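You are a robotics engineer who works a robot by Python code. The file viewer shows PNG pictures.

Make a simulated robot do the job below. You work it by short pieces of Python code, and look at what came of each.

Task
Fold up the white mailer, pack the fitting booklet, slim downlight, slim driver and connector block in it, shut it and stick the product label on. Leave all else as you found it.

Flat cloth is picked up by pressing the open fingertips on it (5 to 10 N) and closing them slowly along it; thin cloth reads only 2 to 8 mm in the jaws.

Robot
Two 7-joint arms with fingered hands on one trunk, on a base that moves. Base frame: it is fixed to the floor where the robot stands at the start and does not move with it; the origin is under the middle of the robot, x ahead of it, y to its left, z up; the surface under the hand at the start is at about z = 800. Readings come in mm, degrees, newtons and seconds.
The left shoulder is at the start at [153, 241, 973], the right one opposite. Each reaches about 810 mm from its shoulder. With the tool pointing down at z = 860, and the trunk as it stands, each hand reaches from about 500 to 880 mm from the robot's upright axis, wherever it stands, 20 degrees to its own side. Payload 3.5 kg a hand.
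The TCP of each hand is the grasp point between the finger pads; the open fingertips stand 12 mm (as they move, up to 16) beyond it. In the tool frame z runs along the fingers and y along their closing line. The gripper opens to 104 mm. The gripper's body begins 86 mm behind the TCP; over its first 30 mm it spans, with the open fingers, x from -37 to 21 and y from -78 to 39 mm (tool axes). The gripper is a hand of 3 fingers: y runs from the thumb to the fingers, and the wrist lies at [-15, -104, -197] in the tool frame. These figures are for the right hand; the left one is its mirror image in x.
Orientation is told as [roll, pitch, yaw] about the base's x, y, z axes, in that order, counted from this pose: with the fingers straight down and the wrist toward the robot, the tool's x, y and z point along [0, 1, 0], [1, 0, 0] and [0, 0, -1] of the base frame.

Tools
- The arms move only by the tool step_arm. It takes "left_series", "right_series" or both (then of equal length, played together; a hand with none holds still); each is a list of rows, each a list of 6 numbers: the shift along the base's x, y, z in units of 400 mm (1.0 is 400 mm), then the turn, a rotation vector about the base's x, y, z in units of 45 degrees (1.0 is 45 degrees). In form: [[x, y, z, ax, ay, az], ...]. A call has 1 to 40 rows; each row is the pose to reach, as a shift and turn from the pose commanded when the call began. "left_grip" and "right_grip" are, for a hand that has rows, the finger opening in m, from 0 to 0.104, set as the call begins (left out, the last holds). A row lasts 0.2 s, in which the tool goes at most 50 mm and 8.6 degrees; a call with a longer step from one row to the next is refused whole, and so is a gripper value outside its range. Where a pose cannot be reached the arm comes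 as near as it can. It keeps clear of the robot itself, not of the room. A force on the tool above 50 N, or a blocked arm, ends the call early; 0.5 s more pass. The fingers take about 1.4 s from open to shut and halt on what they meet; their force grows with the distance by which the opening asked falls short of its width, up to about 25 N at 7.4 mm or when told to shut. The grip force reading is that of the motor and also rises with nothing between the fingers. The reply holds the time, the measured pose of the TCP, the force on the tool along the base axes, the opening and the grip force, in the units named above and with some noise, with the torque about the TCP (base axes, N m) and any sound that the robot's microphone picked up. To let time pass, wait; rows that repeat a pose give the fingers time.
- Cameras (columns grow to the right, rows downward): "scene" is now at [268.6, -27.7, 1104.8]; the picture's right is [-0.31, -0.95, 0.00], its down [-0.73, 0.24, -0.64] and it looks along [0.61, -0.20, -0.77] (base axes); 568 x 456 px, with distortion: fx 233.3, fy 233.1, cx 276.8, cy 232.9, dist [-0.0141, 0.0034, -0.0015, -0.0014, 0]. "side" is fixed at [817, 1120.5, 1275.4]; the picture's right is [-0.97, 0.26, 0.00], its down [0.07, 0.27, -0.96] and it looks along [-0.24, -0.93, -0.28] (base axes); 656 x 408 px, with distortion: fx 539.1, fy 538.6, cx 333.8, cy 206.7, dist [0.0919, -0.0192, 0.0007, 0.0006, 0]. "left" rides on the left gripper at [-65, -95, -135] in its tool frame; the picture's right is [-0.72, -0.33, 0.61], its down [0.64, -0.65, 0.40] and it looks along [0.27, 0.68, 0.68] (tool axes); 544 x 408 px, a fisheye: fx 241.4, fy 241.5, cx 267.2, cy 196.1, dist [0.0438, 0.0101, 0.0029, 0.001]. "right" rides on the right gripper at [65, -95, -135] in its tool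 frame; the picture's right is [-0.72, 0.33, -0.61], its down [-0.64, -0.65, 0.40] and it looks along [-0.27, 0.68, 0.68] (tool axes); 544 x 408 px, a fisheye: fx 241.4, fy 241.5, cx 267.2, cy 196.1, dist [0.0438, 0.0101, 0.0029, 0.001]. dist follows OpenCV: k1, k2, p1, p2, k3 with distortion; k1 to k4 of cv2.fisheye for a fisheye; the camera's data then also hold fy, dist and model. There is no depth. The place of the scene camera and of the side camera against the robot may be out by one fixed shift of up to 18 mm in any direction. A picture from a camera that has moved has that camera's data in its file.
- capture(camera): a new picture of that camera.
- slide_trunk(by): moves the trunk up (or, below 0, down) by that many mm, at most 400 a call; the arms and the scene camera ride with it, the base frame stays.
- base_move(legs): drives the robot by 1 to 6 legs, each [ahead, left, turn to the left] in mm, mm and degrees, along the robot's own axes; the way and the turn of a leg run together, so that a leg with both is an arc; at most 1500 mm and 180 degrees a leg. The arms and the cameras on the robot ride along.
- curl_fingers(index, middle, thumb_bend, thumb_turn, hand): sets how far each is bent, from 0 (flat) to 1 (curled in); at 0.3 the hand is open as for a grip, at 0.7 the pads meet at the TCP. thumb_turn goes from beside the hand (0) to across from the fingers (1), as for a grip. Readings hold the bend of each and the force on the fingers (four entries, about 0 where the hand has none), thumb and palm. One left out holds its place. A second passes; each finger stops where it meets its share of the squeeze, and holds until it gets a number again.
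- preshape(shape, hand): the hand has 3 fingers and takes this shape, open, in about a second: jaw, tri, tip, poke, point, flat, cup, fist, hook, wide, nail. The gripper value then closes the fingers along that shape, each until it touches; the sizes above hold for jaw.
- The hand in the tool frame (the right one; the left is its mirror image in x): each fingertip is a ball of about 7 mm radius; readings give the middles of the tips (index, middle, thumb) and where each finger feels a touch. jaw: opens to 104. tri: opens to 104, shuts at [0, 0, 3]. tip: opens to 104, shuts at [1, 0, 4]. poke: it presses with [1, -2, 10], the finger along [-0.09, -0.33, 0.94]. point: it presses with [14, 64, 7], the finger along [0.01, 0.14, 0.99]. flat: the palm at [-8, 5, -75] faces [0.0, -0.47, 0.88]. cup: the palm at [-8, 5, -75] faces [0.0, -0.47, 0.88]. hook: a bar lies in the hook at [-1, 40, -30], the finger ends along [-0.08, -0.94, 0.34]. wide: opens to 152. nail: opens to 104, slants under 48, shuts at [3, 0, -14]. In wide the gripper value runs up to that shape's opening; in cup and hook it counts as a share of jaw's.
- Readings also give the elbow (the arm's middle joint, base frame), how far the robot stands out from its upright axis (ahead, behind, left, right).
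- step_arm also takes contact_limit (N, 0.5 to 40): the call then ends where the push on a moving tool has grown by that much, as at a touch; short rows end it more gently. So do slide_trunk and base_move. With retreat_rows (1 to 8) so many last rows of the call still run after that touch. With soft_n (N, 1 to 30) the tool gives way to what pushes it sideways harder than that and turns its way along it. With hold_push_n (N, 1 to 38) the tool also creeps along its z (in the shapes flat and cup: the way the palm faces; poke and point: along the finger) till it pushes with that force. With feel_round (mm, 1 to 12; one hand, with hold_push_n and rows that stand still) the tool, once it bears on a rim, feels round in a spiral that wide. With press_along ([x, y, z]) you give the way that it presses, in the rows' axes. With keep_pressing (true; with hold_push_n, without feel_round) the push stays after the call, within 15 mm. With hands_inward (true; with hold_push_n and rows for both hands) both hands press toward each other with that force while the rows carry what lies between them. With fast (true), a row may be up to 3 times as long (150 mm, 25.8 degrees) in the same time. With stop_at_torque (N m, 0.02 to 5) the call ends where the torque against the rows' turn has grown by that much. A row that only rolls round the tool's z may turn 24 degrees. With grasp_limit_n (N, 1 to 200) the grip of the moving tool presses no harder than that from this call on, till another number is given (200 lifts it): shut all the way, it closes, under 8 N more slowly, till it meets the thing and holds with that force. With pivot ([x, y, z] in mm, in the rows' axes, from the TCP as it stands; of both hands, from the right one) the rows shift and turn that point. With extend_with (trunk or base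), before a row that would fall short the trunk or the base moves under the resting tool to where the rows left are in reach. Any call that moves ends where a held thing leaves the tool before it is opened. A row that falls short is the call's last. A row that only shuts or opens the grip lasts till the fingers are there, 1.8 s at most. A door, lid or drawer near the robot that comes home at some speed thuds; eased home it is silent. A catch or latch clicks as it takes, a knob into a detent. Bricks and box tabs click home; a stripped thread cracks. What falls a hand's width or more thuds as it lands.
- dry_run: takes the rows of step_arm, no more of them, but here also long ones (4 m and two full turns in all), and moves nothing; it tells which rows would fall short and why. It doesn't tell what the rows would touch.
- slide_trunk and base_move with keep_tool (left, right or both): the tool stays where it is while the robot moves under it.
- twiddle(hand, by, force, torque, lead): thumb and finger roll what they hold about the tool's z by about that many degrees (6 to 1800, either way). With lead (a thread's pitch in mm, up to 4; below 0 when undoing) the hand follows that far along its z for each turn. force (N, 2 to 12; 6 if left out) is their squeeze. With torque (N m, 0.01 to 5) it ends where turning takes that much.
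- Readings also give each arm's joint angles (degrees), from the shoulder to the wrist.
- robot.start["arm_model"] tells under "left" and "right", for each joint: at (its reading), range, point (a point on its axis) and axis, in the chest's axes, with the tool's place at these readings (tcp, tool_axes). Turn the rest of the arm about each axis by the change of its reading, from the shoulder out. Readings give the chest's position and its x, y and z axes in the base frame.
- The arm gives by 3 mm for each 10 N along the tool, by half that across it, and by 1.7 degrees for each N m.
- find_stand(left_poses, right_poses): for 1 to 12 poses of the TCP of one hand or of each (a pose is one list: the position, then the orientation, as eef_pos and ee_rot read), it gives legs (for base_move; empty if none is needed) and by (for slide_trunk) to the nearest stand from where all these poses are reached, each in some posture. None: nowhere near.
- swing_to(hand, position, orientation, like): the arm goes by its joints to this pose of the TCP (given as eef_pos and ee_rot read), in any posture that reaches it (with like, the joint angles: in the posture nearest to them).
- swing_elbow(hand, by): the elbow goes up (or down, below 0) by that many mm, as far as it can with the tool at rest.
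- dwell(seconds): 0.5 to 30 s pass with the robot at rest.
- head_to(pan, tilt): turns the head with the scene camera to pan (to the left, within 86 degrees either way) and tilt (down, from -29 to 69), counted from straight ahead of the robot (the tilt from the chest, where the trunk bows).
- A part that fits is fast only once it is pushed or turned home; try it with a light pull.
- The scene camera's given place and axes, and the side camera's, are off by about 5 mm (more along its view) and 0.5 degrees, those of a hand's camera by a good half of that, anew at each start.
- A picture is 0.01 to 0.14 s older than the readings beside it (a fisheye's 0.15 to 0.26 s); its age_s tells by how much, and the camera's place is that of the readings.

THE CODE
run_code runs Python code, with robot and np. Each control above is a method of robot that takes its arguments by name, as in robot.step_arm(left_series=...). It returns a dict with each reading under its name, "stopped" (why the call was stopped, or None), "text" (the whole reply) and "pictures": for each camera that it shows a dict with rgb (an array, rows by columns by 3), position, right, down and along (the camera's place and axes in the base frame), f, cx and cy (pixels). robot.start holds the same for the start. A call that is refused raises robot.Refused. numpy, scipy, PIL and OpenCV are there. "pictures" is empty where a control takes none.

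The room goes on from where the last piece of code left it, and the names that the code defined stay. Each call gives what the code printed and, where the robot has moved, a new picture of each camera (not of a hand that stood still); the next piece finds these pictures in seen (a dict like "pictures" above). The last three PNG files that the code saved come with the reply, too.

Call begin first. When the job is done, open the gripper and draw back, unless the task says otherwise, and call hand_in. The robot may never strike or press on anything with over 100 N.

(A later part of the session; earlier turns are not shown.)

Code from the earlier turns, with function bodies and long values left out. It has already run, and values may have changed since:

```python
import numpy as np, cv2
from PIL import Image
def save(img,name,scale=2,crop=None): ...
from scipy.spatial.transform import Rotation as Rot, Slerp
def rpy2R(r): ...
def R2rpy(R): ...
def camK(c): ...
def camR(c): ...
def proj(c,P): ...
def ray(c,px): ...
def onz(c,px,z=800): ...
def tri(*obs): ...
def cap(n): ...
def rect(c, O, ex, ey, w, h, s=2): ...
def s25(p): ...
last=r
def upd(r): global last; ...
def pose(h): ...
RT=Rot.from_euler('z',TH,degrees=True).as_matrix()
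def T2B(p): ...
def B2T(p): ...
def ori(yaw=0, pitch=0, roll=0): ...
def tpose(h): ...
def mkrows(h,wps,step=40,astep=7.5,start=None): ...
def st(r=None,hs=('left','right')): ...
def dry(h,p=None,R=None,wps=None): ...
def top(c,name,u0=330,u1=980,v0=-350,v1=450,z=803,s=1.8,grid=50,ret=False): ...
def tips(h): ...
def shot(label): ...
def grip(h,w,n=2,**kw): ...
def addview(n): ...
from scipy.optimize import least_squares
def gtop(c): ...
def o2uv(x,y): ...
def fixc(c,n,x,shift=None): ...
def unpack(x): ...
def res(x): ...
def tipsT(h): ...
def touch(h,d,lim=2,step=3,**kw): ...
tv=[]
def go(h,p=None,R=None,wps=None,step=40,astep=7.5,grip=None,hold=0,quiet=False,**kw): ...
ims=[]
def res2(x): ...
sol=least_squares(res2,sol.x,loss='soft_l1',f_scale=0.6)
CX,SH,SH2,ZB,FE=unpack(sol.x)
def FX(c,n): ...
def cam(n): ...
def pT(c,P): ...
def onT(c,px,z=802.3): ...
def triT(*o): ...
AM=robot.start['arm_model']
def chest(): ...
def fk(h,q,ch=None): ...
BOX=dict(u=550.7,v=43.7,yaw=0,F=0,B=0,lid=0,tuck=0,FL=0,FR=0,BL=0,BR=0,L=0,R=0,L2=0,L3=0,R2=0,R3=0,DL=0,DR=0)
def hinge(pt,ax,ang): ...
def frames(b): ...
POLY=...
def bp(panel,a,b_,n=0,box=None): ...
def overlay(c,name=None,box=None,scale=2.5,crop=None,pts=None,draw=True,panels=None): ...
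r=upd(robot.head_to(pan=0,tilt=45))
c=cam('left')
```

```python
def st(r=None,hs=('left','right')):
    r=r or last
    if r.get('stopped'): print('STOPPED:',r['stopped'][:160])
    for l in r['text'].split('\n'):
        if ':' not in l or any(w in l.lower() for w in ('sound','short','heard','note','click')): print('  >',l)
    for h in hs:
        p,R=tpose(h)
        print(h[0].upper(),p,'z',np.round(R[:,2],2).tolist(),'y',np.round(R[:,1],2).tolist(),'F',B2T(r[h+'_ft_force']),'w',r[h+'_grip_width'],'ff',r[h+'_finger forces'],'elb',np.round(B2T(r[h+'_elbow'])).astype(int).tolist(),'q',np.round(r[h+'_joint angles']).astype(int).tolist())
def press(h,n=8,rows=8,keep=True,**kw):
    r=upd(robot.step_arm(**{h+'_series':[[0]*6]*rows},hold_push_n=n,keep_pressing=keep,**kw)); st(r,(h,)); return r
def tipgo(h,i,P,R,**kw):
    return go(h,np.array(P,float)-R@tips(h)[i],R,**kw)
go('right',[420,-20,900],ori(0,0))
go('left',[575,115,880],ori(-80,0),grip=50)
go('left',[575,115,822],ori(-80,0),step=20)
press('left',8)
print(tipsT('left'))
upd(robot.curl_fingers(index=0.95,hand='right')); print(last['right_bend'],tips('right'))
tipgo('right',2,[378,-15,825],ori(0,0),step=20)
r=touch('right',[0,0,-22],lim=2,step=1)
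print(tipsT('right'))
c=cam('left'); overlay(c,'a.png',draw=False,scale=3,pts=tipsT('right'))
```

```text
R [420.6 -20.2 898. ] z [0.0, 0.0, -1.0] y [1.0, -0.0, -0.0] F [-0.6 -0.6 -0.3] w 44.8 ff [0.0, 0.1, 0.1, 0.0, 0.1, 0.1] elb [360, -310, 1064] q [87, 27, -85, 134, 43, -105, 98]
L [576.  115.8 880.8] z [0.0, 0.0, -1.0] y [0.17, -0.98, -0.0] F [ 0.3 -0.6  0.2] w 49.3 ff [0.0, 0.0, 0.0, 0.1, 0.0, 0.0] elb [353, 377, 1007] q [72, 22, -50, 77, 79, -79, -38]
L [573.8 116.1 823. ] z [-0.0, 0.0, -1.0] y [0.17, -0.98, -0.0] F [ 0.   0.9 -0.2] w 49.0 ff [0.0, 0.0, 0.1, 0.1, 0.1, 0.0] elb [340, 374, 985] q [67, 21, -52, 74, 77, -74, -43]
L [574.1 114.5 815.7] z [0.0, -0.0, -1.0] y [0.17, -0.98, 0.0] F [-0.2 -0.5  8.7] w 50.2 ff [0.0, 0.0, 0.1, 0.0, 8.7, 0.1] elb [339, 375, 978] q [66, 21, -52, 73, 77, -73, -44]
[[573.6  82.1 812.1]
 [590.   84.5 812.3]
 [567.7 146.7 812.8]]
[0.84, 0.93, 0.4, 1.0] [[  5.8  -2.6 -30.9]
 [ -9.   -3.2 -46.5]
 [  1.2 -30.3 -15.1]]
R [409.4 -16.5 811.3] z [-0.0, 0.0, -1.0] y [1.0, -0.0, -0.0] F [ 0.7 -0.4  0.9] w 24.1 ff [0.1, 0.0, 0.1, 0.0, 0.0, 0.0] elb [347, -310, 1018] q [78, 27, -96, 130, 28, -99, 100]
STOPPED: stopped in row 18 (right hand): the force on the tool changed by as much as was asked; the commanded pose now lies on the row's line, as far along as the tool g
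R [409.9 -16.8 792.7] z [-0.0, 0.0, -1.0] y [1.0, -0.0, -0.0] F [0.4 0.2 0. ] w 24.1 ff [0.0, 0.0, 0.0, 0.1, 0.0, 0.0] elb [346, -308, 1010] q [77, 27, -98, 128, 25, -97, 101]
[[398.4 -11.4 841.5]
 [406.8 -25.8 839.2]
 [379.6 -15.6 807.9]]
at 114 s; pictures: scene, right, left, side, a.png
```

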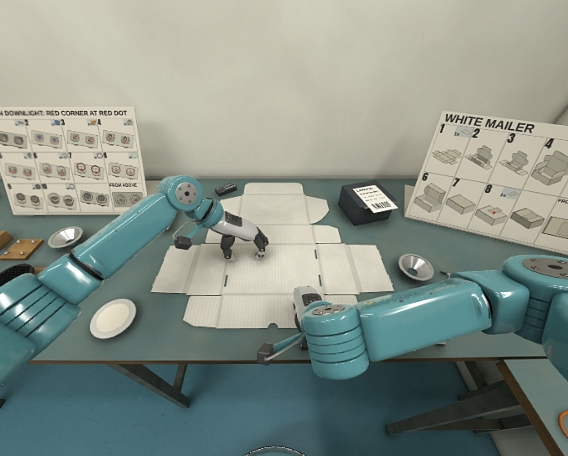

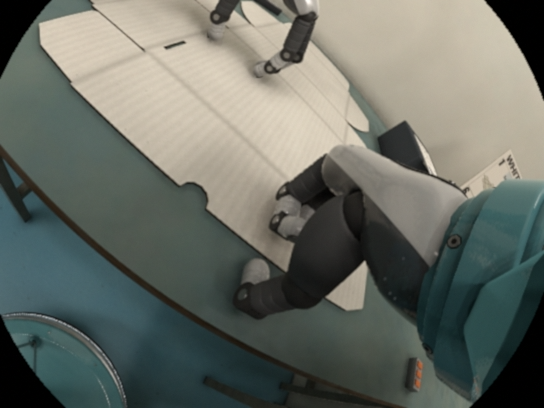

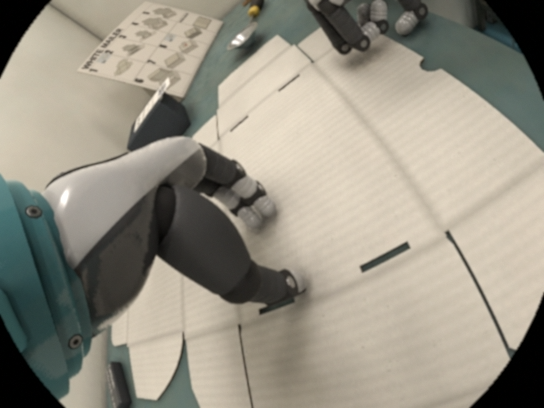

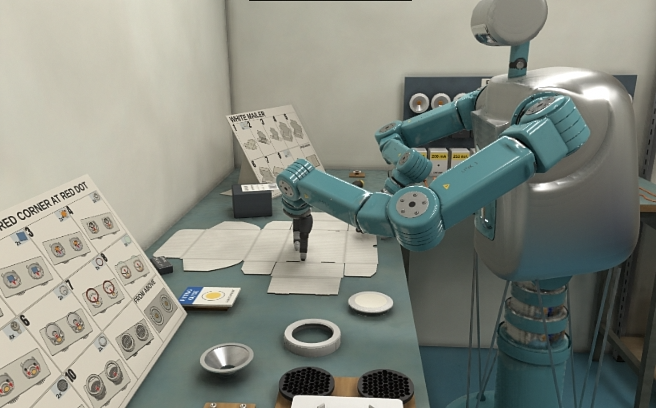

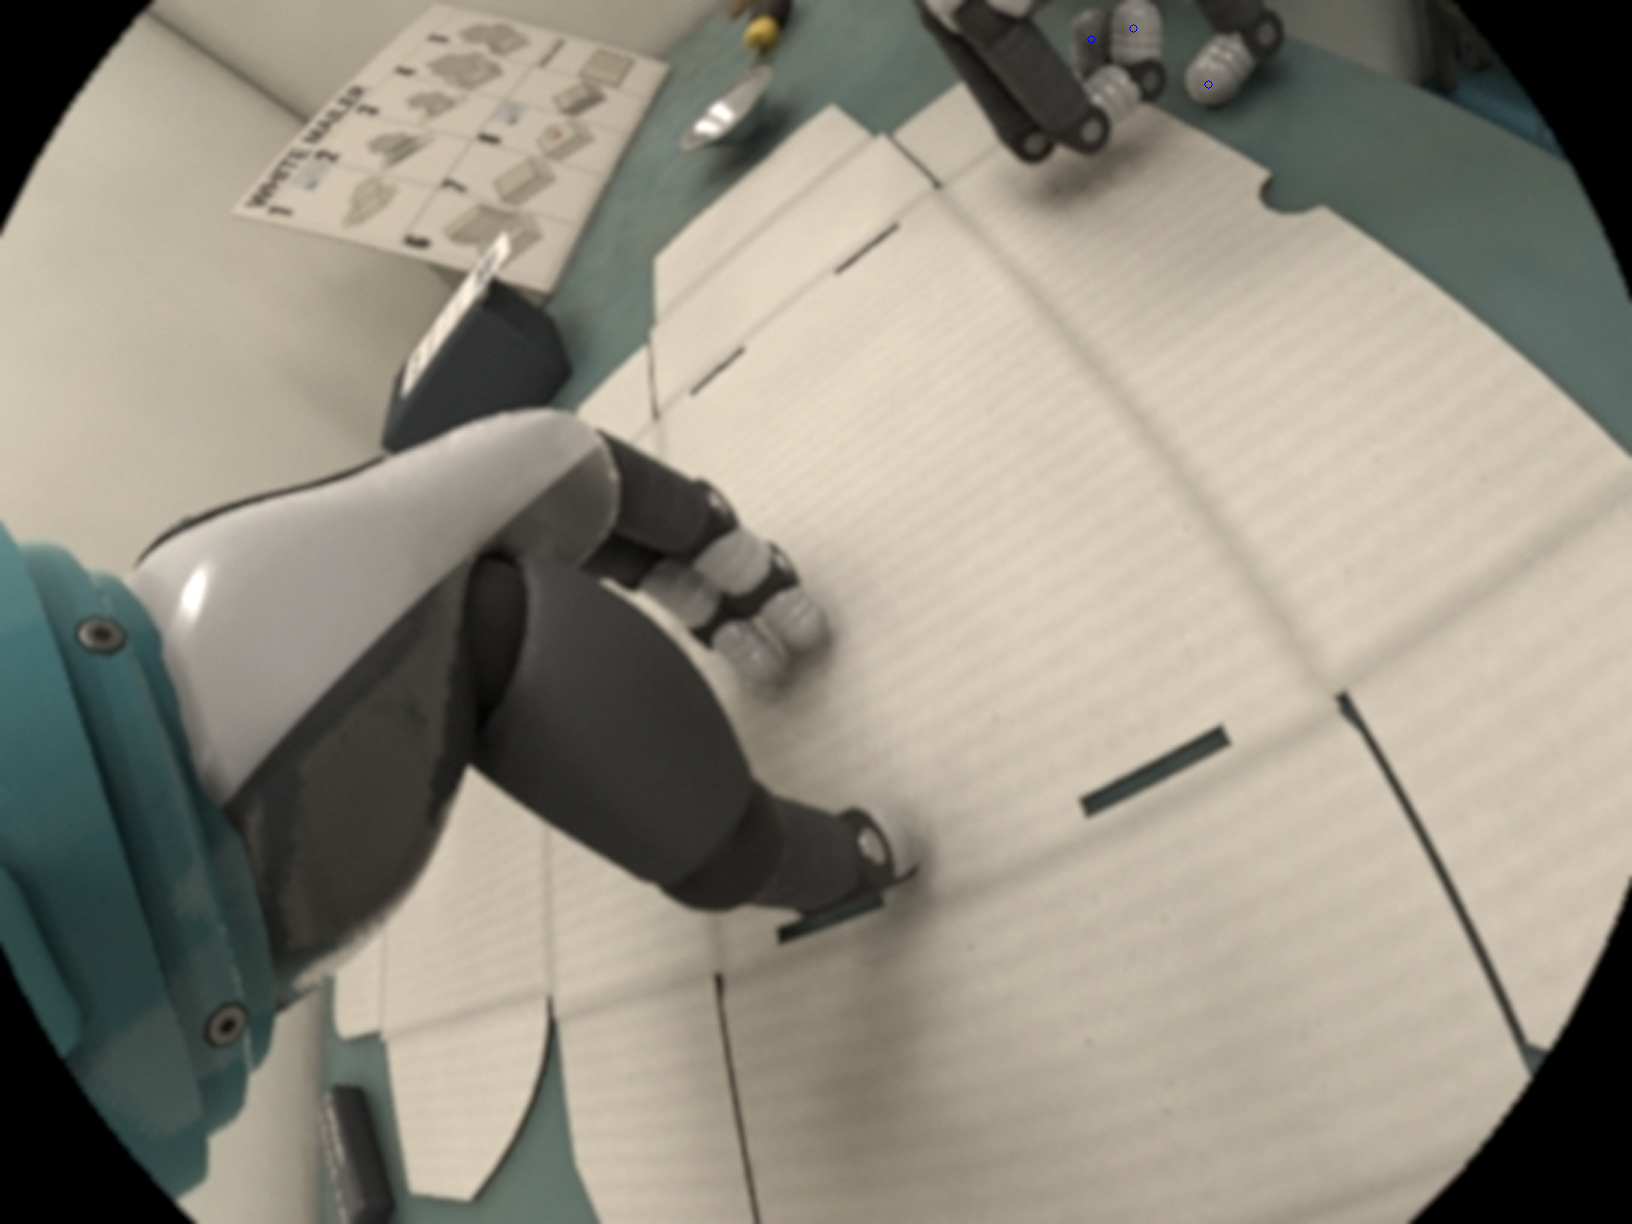

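```python
t=tipsT('left')[2]
tipgo('left',2,t+[0,0,0.5],ori(-80,-3),quiet=True)
press('left',10)
press('right',2,rows=4,keep=False)
for i in range(5):
    p,R=tpose('right')
    r=go('right',p+[4,0,0],R,step=1.5,hold_push_n=2,quiet=True)
    print(tipsT('right')[2],B2T(r['right_ft_force']),r['right_finger forces'],B2T(r['left_ft_force']))
c=cam('right'); overlay(c,'a.png',scale=4,crop=(80,100,400,380),pts=tipsT('right'))
```

```text
L [575.6 114.5 815.6] z [-0.01, 0.03, -1.0] y [0.17, -0.99, -0.03] F [-0.2 -0.4 10.3] w 50.2 ff [5.0, 5.5, 0.0, 0.0, 0.0, 0.0] elb [342, 366, 984] q [68, 20, -52, 72, 76, -74, -44]
R [409.7 -16.9 792.3] z [-0.01, 0.0, -1.0] y [1.0, -0.0, -0.01] F [-0.5 -0.5  2.5] w 24.0 ff [0.0, 0.0, 0.0, 0.0, 2.2, 0.0] elb [346, -308, 1010] q [77, 27, -98, 128, 25, -97, 101]
[383.3 -16.  809.4] [-0.3  0.3  2.1] [0.0, 0.0, 0.1, 0.0, 1.9, 0.0] [ 0.4 -1.5  9. ]
[387.3 -15.2 809. ] [-0.6 -0.1  1.5] [0.0, 0.0, 0.0, 0.0, 1.6, 0.0] [-1.  -1.1 11. ]
[389.9 -14.6 809. ] [-1.6 -1.2  1.7] [0.1, 0.1, 0.0, 0.0, 2.3, 0.1] [-1.2 -1.2  8.9]
[391.3 -15.3 809.3] [-5.3 -0.9  3.9] [0.0, 0.0, 0.0, 0.0, 6.3, 0.0] [-0.1  0.4  9.6]
[393.8 -15.5 808.2] [-5.7 -0.8  3.1] [0.0, 0.0, 0.0, 0.0, 7.6, 0.0] [ 2.3  1.1 11.6]
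at 123 s; pictures: scene, right, side, a.png
```

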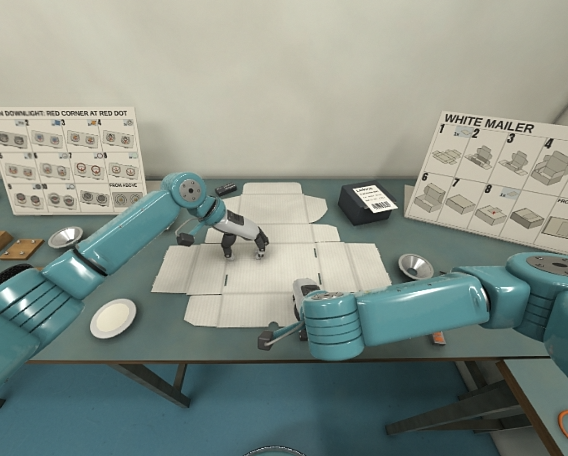

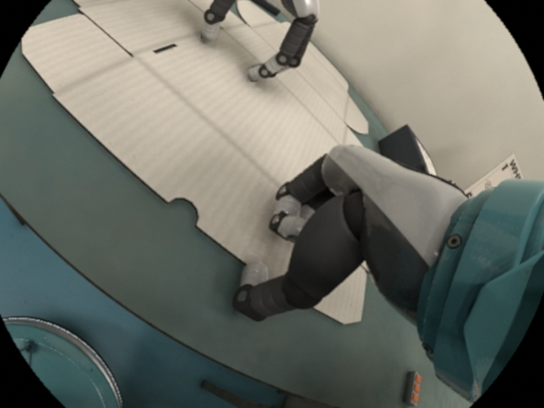

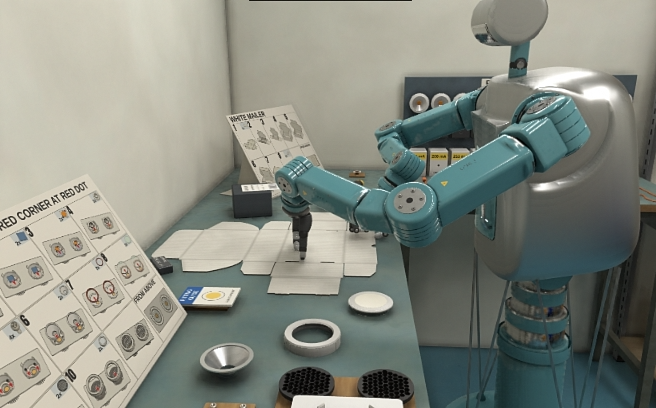

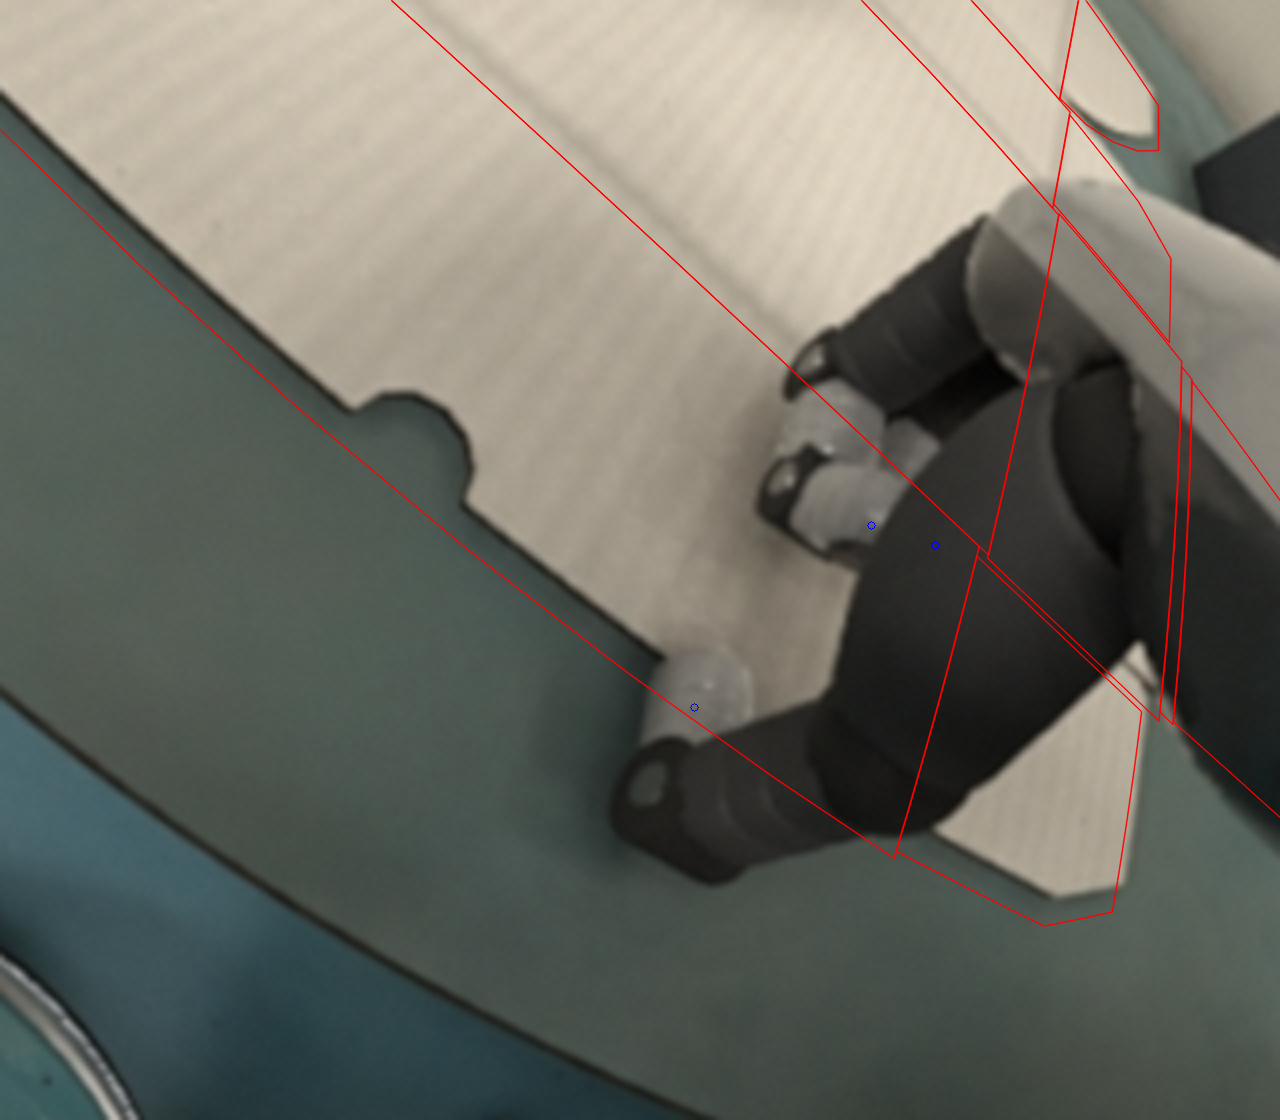

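```python
def rel(h,d,n=None,step=2,**kw):
    d=np.array(d,float); n=n or max(1,int(np.ceil(np.linalg.norm(d)/step)))
    rows=[[float(x) for x in T2B(d*(i+1)/n)/400]+[0,0,0] for i in range(n)]
    r=upd(robot.step_arm(**{h+'_series':rows},**kw))
    if r['stopped']: print('STOPPED',r['stopped'][:100])
    return r
def rep(h,i): print('tip',tipsT(h)[i],'F',B2T(last[h+'_ft_force']),last[h+'_finger forces'])
for k in range(3):
    rel('right',[0.5,0,4],step=1); rep('right',2)
c=cam('right'); overlay(c,'a.png',scale=4,crop=(80,100,400,380),pts=tipsT('right'))
```

```text
tip [396.1 -15.1 810.9] F [-3.5 -1.5 -0.9] [0.0, 0.1, 0.0, 0.0, 3.7, 0.0]
tip [395.8 -15.1 815.8] F [-2.9 -0.6 -0.5] [0.0, 0.1, 0.0, 0.1, 2.9, 0.0]
tip [401.1 -16.  820.2] F [0.2 0.5 0.4] [0.1, 0.0, 0.1, 0.1, 0.0, 0.0]
at 127 s; pictures: scene, right, side, a.png
```

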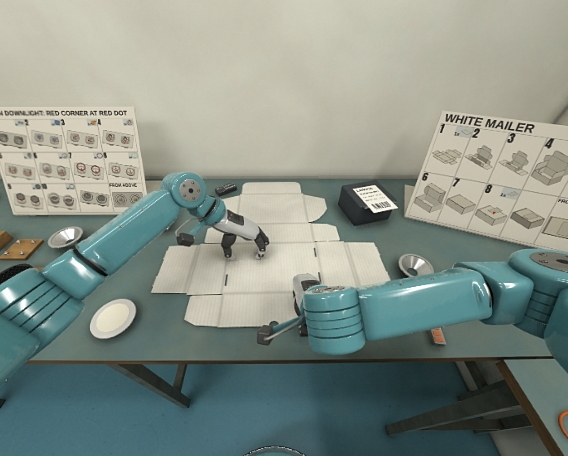

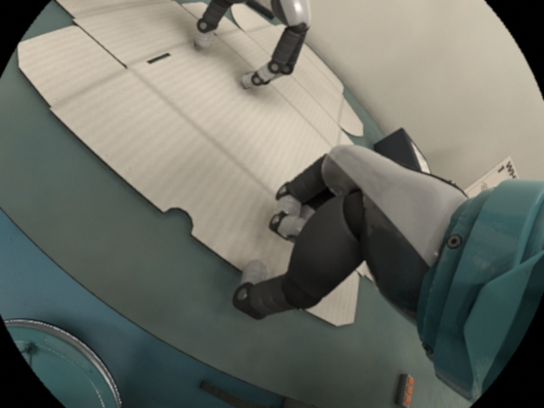

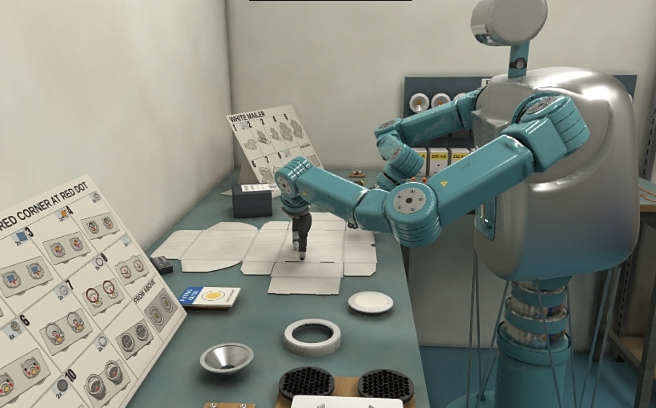

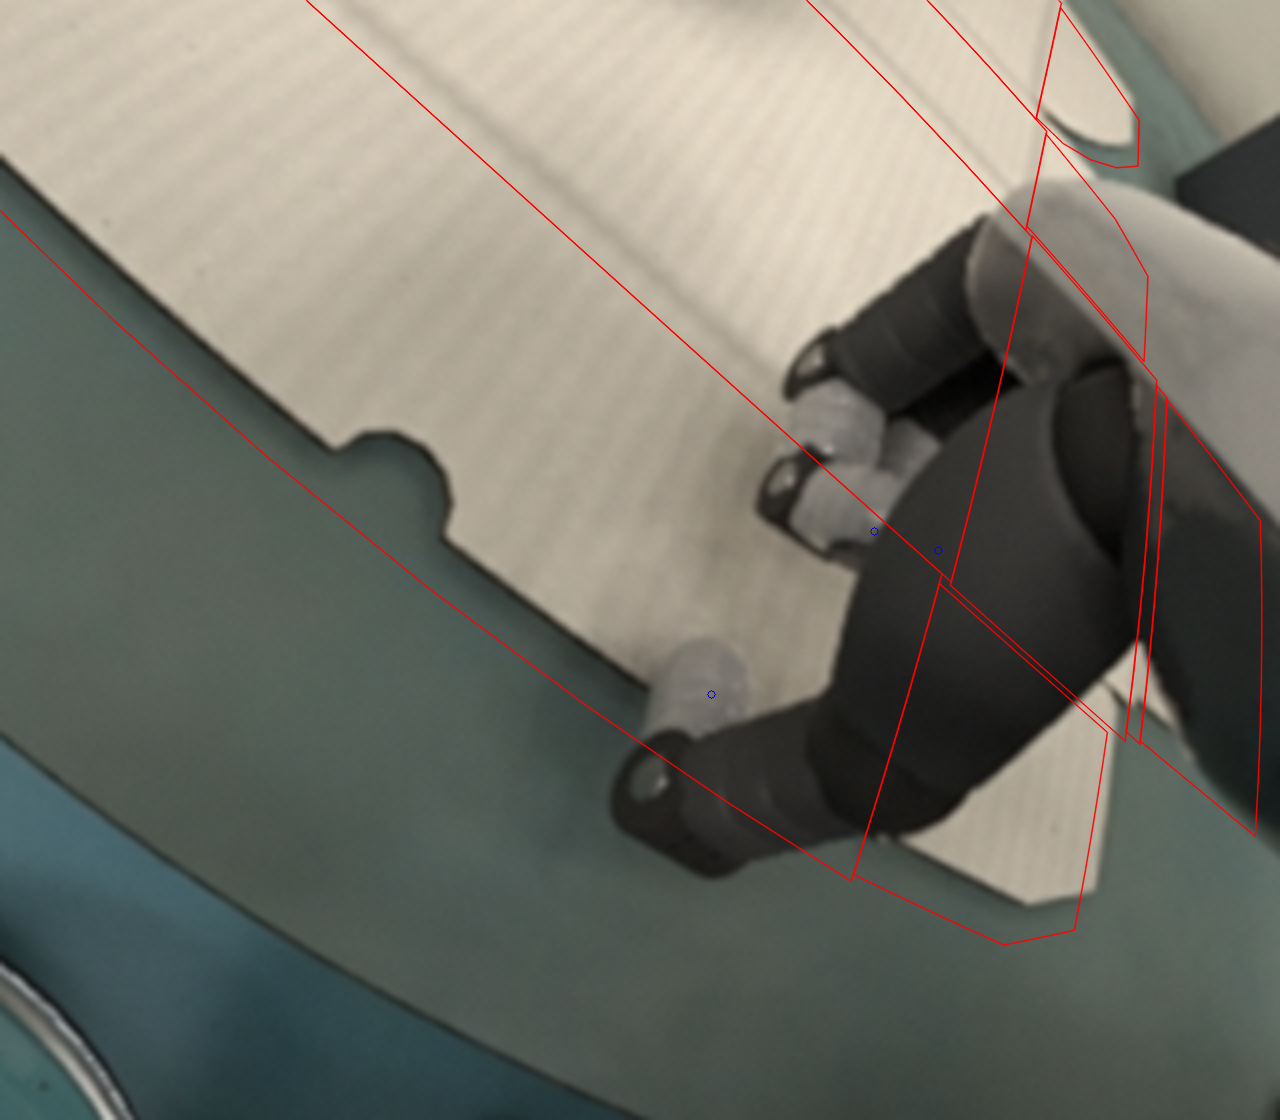

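```python
from scipy.ndimage import map_coordinates
def model_pts(b,samples):
    f=frames(b); return np.array([(f[k]@np.array([a,c,n,1.]))[:3] for k,a,c,n in samples])
def edge_samples(panels=None,sp=10):
    out=[]
    for k,poly in POLY.items():
        if panels and k not in panels: continue
        P=np.array(poly+poly[:1],float); cen=P[:-1].mean(0)
        for i in range(len(P)-1):
            L=np.linalg.norm(P[i+1]-P[i]); n=int(L/sp)
            if n<1: continue
            t=(P[i+1]-P[i])/L; nn=np.array([t[1],-t[0]]); nn*=np.sign(nn@(P[i]-cen))
            for j in range(n):
                q=P[i]+t*L*(j+.5)/n; out.append((k,q,t,nn))
    return out
def fit(keys,cams,panels=None,rng=(8,5,3),box=None,show=True):
    b=dict(box or BOX); es=edge_samples(panels)
    S=[(k,q[0],q[1],0.5) for k,q,t,n in es]; St=[(k,q[0]+t[0],q[1]+t[1],0.5) for k,q,t,n in es]; Sn=[(k,q[0]+n[0],q[1]+n[1],0.5) for k,q,t,n in es]
    for rg in rng:
        P,Pt,Pn=model_pts(b,S),model_pts(b,St),model_pts(b,Sn); M=[]
        for c in cams:
            im=cv2.GaussianBlur(c['rgb'].astype(np.float32),(0,0),0.6); H,W=im.shape[:2]
            p=pT(c,P); t=pT(c,Pt)-p; t/=np.linalg.norm(t,axis=1)[:,None]+1e-9; n=np.c_[t[:,1],-t[:,0]]; n*=np.sign(((pT(c,Pn)-p)*n).sum(1))[:,None]
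            g=rg*(1 if c['model']!='fisheye' else 1.8)
            s=np.arange(-g-3,g+3.01,0.5); X=p[:,None,:]+s[None,:,None]*n[:,None,:]
            ok=(X[...,0].min(1)>1)&(X[...,0].max(1)<W-2)&(X[...,1].min(1)>1)&(X[...,1].max(1)<H-2)&(((T2B(P)-c['position'])@c['along'])>20)
            Rr=map_coordinates(im[...,0],[X[...,1],X[...,0]],order=1); G=map_coordinates(im[...,1],[X[...,1],X[...,0]],order=1)
            idx=[];tg=[]
            for i in np.where(ok)[0]:
                d=Rr[i,5:-7]-Rr[i,7:-5]; j=int(np.argmax(d))+6
                if d[j-6]<14 or j in(6,len(s)-7): continue
                if Rr[i,j-6]<115 or Rr[i,j-6]<G[i,j-6]-4 or G[i,j+6]<Rr[i,j+6]*1.1 or G[i,j+6]<45: continue
                idx.append(i); tg.append(p[i]+n[i]*s[j])
            if idx: M.append((c,np.array(idx),np.array(tg),n[idx]))
        def rs(x):
            bb=dict(b); bb.update(zip(keys,x)); Q=model_pts(bb,S)
            return np.concatenate([((pT(c,Q[i])-tg)*n).sum(1) for c,i,tg,n in M]+[0.02*(x-np.array([b[k] for k in keys]))])
        so=least_squares(rs,[b[k] for k in keys],loss='soft_l1',f_scale=0.7,x_scale=1.0); b.update(zip(keys,map(float,so.x)))
    if show: print({k:round(b[k],1) for k in keys},'n',[len(m[1]) for m in M],'med',round(np.median(np.abs(so.fun)),2))
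    return b
def allc(ns=('scene','left','right','side')):
    global C
    C={n:cam(n) for n in ns}; return list(C.values())
cs=allc()
BOX=fit(['u','v','yaw','F'],cs[:3])
overlay(C['scene'],'a.png',crop=(120,160,440,360),scale=4); overlay(C['left'],'b.png',scale=2.5)
```

```text
{'u': 556.9, 'v': 45.5, 'yaw': 1.2, 'F': 3.2} n [129, 56, 54] med 0.37
at 127 s; pictures: a.png, b.png
```

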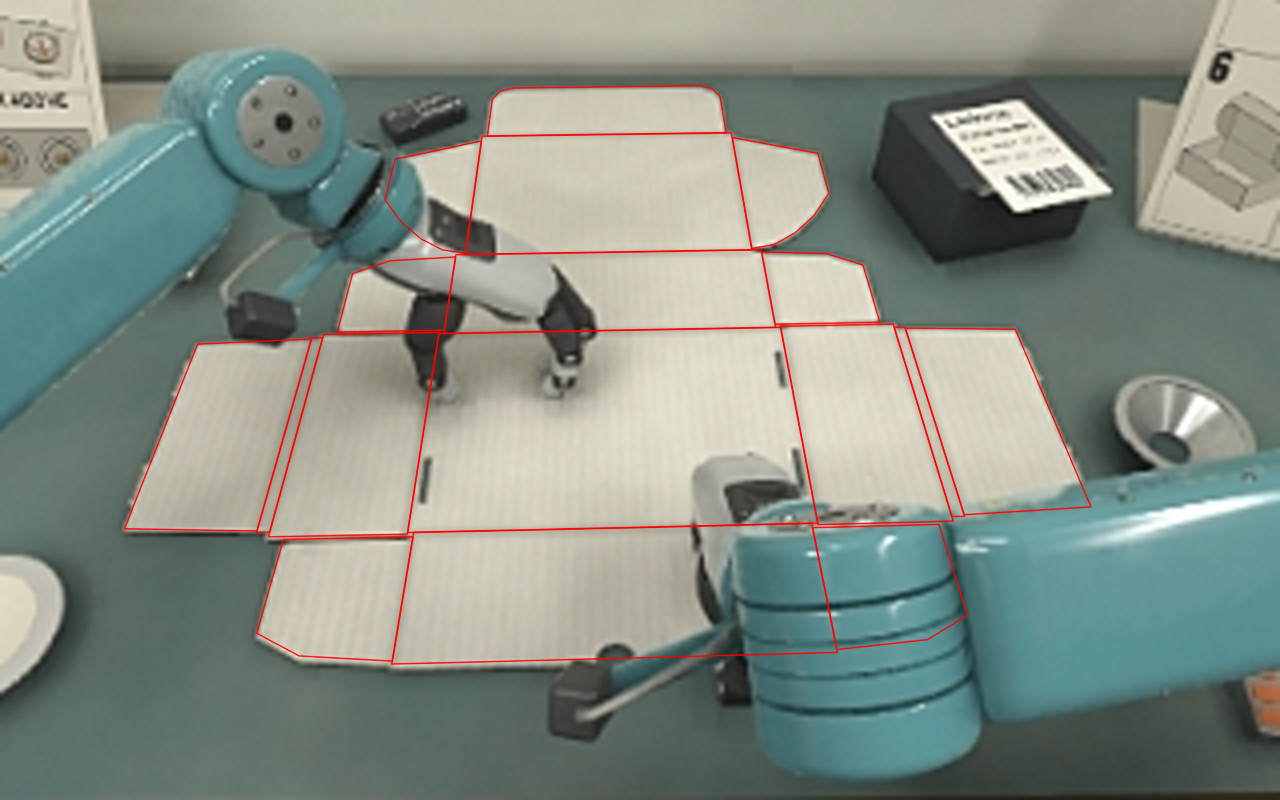

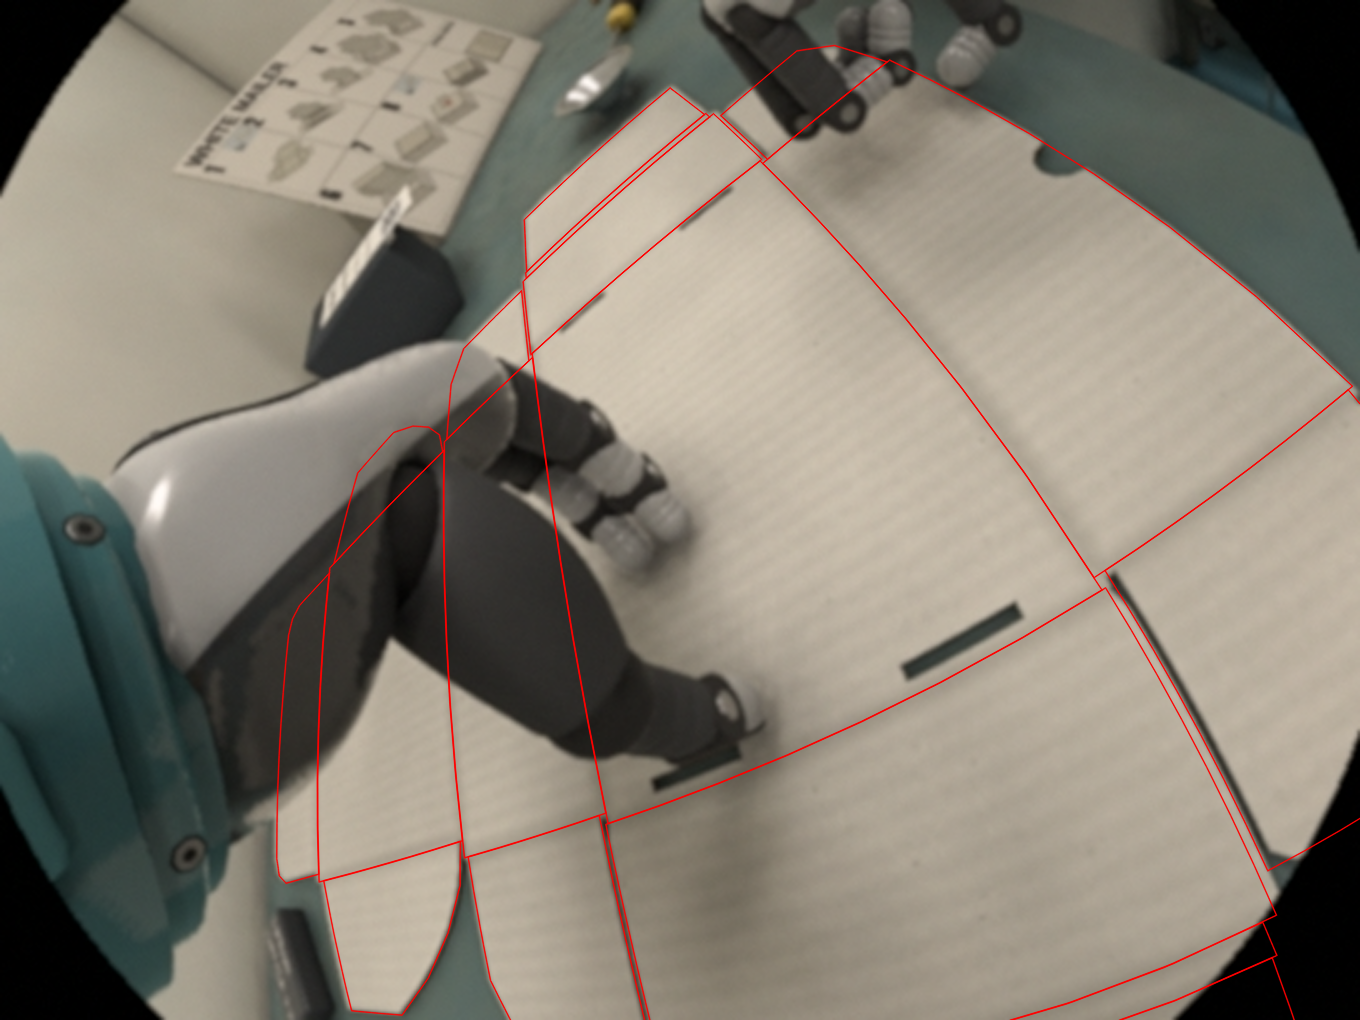

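```python
R=ori(0,0)
tipgo('right',2,[386,10,822],R,step=10,quiet=True)
tipgo('right',2,[386,10,813],R,step=10,quiet=True)
press('right',3,rows=6,keep=False); rep('right',2)
for i in range(6):
    r=rel('right',[2,0,0],step=1,hold_push_n=3); rep('right',2)
    if B2T(r['right_ft_force'])[0]<-3.5: break
c=cam('right'); overlay(c,'a.png',scale=4,crop=(80,100,400,380),pts=tipsT('right'))
```

```text
R [415.5   9.4 792.2] z [-0.0, 0.0, -1.0] y [1.0, 0.0, -0.0] F [-0.3  1.3  3.6] w 23.8 ff [0.1, 0.0, 0.0, 0.0, 3.8, 0.1] elb [348, -284, 1001] q [76, 22, -96, 124, 26, -98, 100]
tip [385.9  10.6 807.1] F [-0.3  1.3  3.6] [0.1, 0.0, 0.0, 0.0, 3.8, 0.1]
tip [387.9  10.2 807.5] F [-2.  -0.3  4.3] [0.0, 0.0, 0.0, 0.1, 4.3, 0.0]
tip [390.3  10.4 808.3] F [-0.1 -0.3  2.6] [0.0, 0.1, 0.0, 0.0, 2.2, 0.0]
tip [391.7   9.6 807.6] F [-0.8 -0.5  1.9] [0.0, 0.0, 0.0, 0.0, 2.6, 0.0]
tip [393.5  10.8 807.8] F [-1.6 -0.7  4.1] [0.1, 0.0, 0.0, 0.1, 4.0, 0.1]
tip [395.4  10.4 807.5] F [-1.9 -0.5  4.3] [0.0, 0.0, 0.0, 0.0, 5.0, 0.0]
tip [395.    9.7 808.8] F [-3.2 -0.6  3.1] [0.1, 0.1, 0.1, 0.0, 4.4, 0.0]
at 135 s; pictures: scene, right, side, a.png
```

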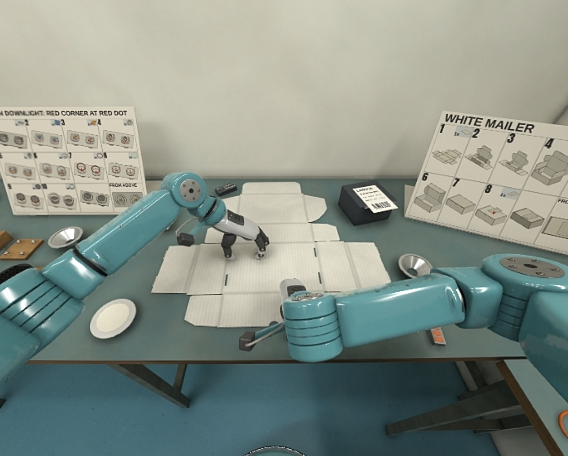

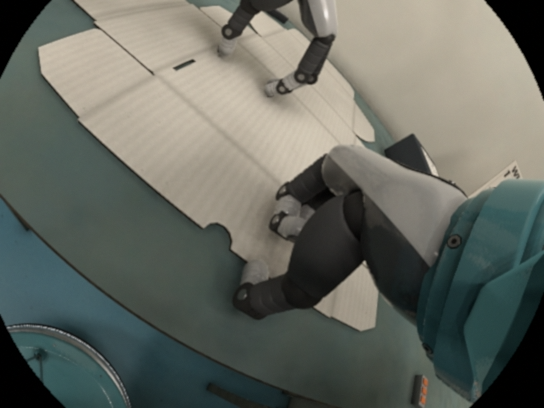

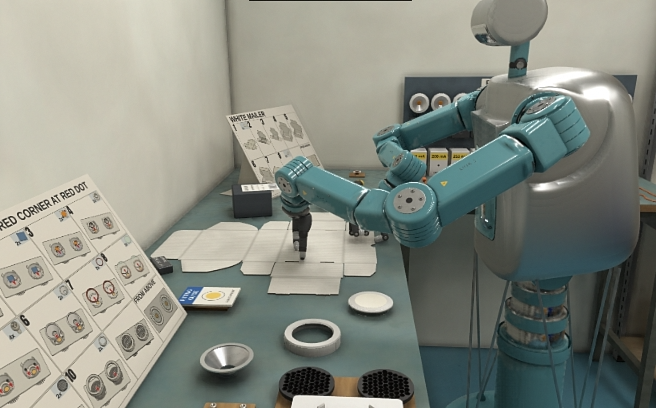

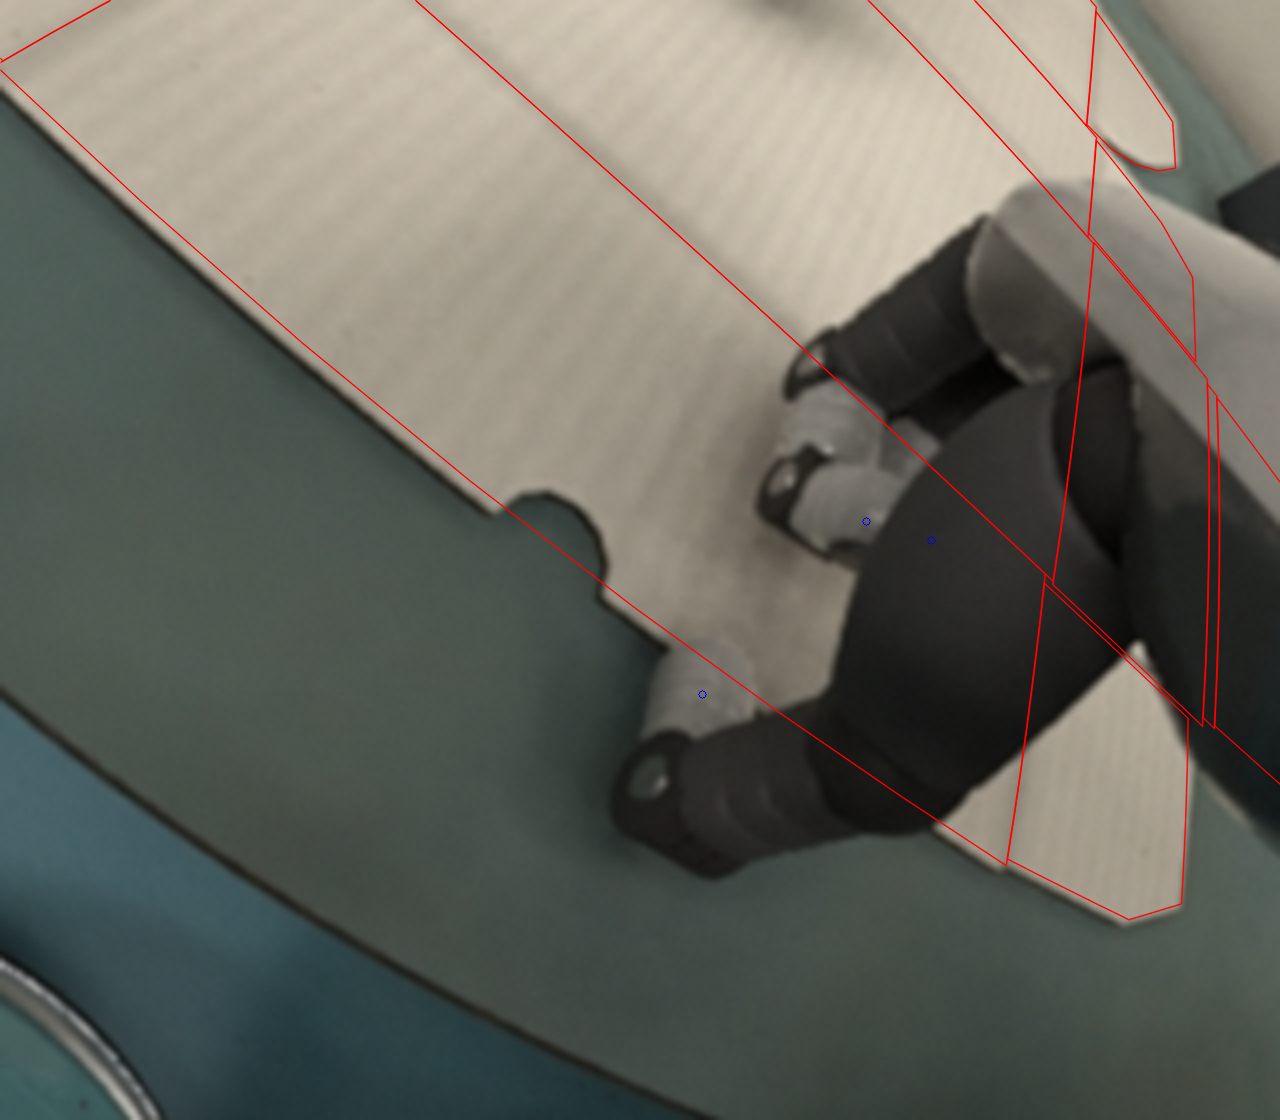

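```python
BOX=fit(['u','v','yaw','F'],allc(('scene','left','right')))
press('left',16); print(tipsT('left'))
fw=[float(x) for x in T2B([1,0,0])]
r=upd(robot.step_arm(right_series=[[0]*6]*3,hold_push_n=5,press_along=fw)); rep('right',2)
for i in range(5):
    r=rel('right',[0,0,4],step=1,hold_push_n=5,press_along=fw); rep('right',2)
    if B2T(r['right_ft_force'])[0]>-1.5: break
BOX=fit(['u','v','yaw','F'],allc(('scene','left','right')),box=dict(BOX,F=8))
overlay(C['right'],'a.png',scale=4,crop=(80,100,400,380),pts=tipsT('right'))
```

```text
{'u': 555.9, 'v': 45.2, 'yaw': 1.2, 'F': 1.6} n [121, 47, 52] med 0.41
L [575.9 113.1 815.8] z [-0.0, 0.03, -1.0] y [0.17, -0.98, -0.03] F [ 1.8  0.6 16.2] w 50.3 ff [12.9, 3.4, 0.0, 0.1, 0.0, 0.0] elb [342, 363, 983] q [67, 20, -52, 72, 76, -74, -44]
[[575.5  80.8 810.8]
 [592.2  82.9 810.5]
 [570.2 145.1 812.8]]
tip [395.2   9.2 808.8] F [-5.3 -1.8  5.3] [0.0, 0.0, 0.1, 0.0, 7.2, 0.0]
tip [396.5  10.1 809.1] F [-3.8 -0.4 -0.7] [0.0, 0.0, 0.0, 0.1, 4.0, 0.0]
tip [396.5   9.6 812.8] F [-4.5 -0.1 -1.1] [0.0, 0.1, 0.1, 0.0, 4.5, 0.0]
tip [397.8   9.1 817.2] F [-4.6 -0.  -0.7] [0.1, 0.0, 0.0, 0.1, 4.5, 0.1]
tip [400.5  10.7 823.8] F [-0.5 -0.2 -0.3] [0.1, 0.0, 0.1, 0.0, 0.0, 0.1]
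{'u': 556.8, 'v': 44.9, 'yaw': 1.2, 'F': 2.8} n [122, 51, 56] med 0.46
at 143 s; pictures: scene, right, side, a.png
```

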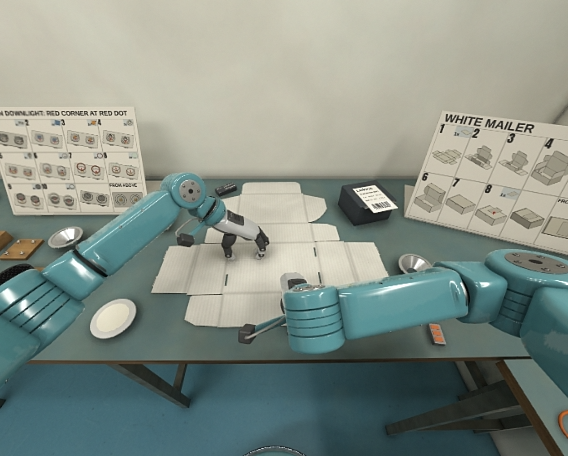

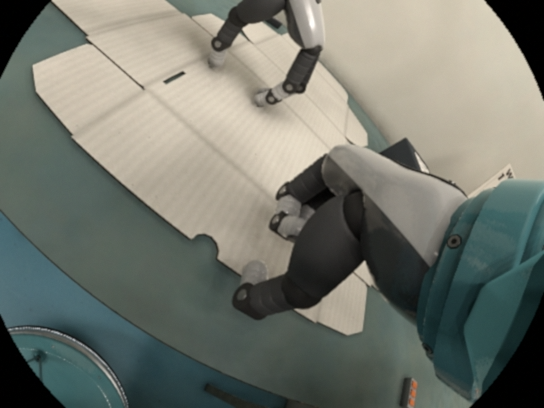

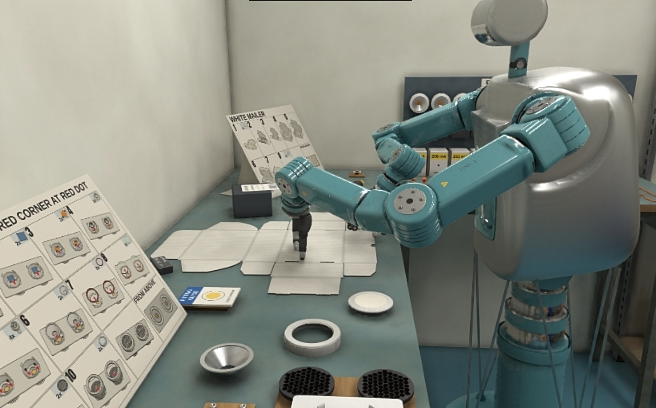

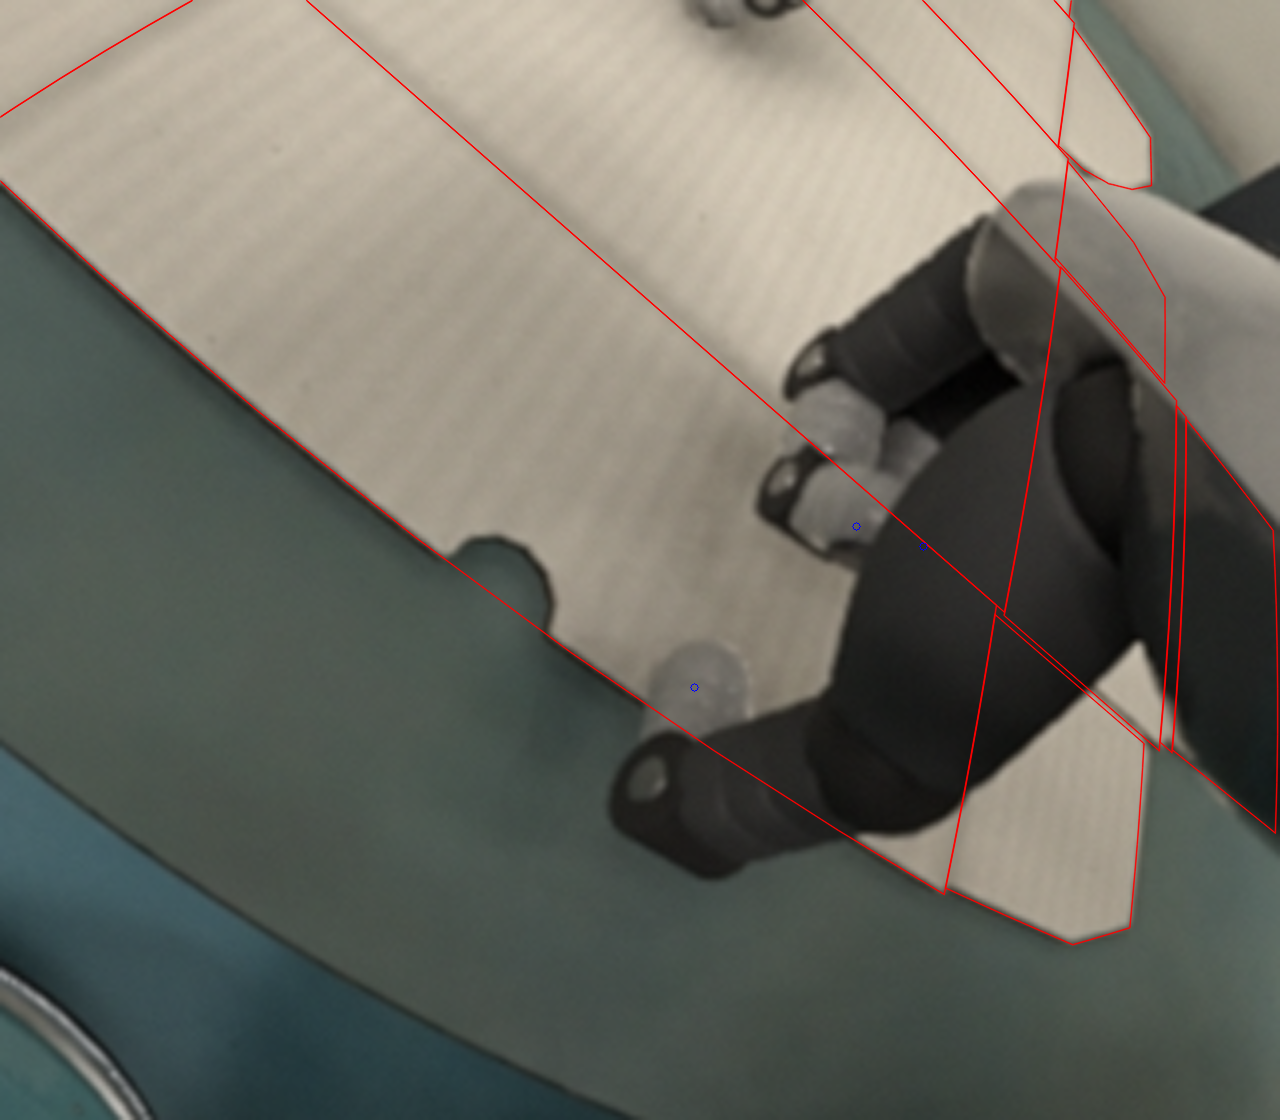

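```python
def rowsT(ds): return [[float(x) for x in T2B(d)/400]+[0,0,0] for d in ds]
def scoop(h,i,E,dirv,R,rad=78.5,angs=(5,13,23,33,43,50),push=5,back=14,start_z=824,pre=3):
    # E: point on the free edge (u,v); dirv: horizontal unit vector toward the hinge
    d=np.array([dirv[0],dirv[1],0.]); E=np.array([E[0],E[1],0.])
    tipgo(h,i,E-d*back+[0,0,start_z],R,step=25,quiet=True)
    tipgo(h,i,E-d*back+[0,0,812],R,step=10,quiet=True)
    upd(robot.step_arm(**{h+'_series':[[0]*6]*5},hold_push_n=2.5)); rep(h,i)
    for k in range(10):
        r=rel(h,d*(4 if k==0 else 1.5),step=1.5,hold_push_n=1.5); f=-B2T(r[h+'_ft_force'])@d
        if f>push-1: break
    rep(h,i)
    ds=[d*(rad-pre)*(1-np.cos(np.radians(a)))+np.array([0,0,(rad-pre)*np.sin(np.radians(a))+1]) for a in angs]
    r=upd(robot.step_arm(**{h+'_series':rowsT(ds)})); st(r,(h,)); rep(h,i)
E=bp('F',-155.5,-25,box=dict(BOX,F=0))
scoop('right',2,E,(1,0.02),ori(0,0))
allc(('scene','left','right'))
overlay(C['left'],'a.png',scale=2.5,box=dict(BOX,F=45))
```

```text
tip [388.1  17.7 808.5] F [ 0.7 -0.4  2.6] [0.0, 0.1, 0.0, 0.1, 2.1, 0.1]
tip [398.3  16.5 807.8] F [-5.4 -1.   2.5] [0.1, 0.0, 0.0, 0.0, 6.1, 0.0]
R [457.1  15.7 853.2] z [0.0, 0.0, -1.0] y [1.0, 0.0, 0.0] F [-0.3 -0.2  1. ] w 24.0 ff [0.0, 0.0, 0.0, 0.0, 0.0, 0.1] elb [364, -279, 1033] q [82, 21, -87, 120, 35, -99, 93]
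tip [427.4  17.5 868.1] F [-0.3 -0.2  1. ] [0.0, 0.0, 0.0, 0.0, 0.0, 0.1]
at 155 s; pictures: scene, right, side, a.png
```

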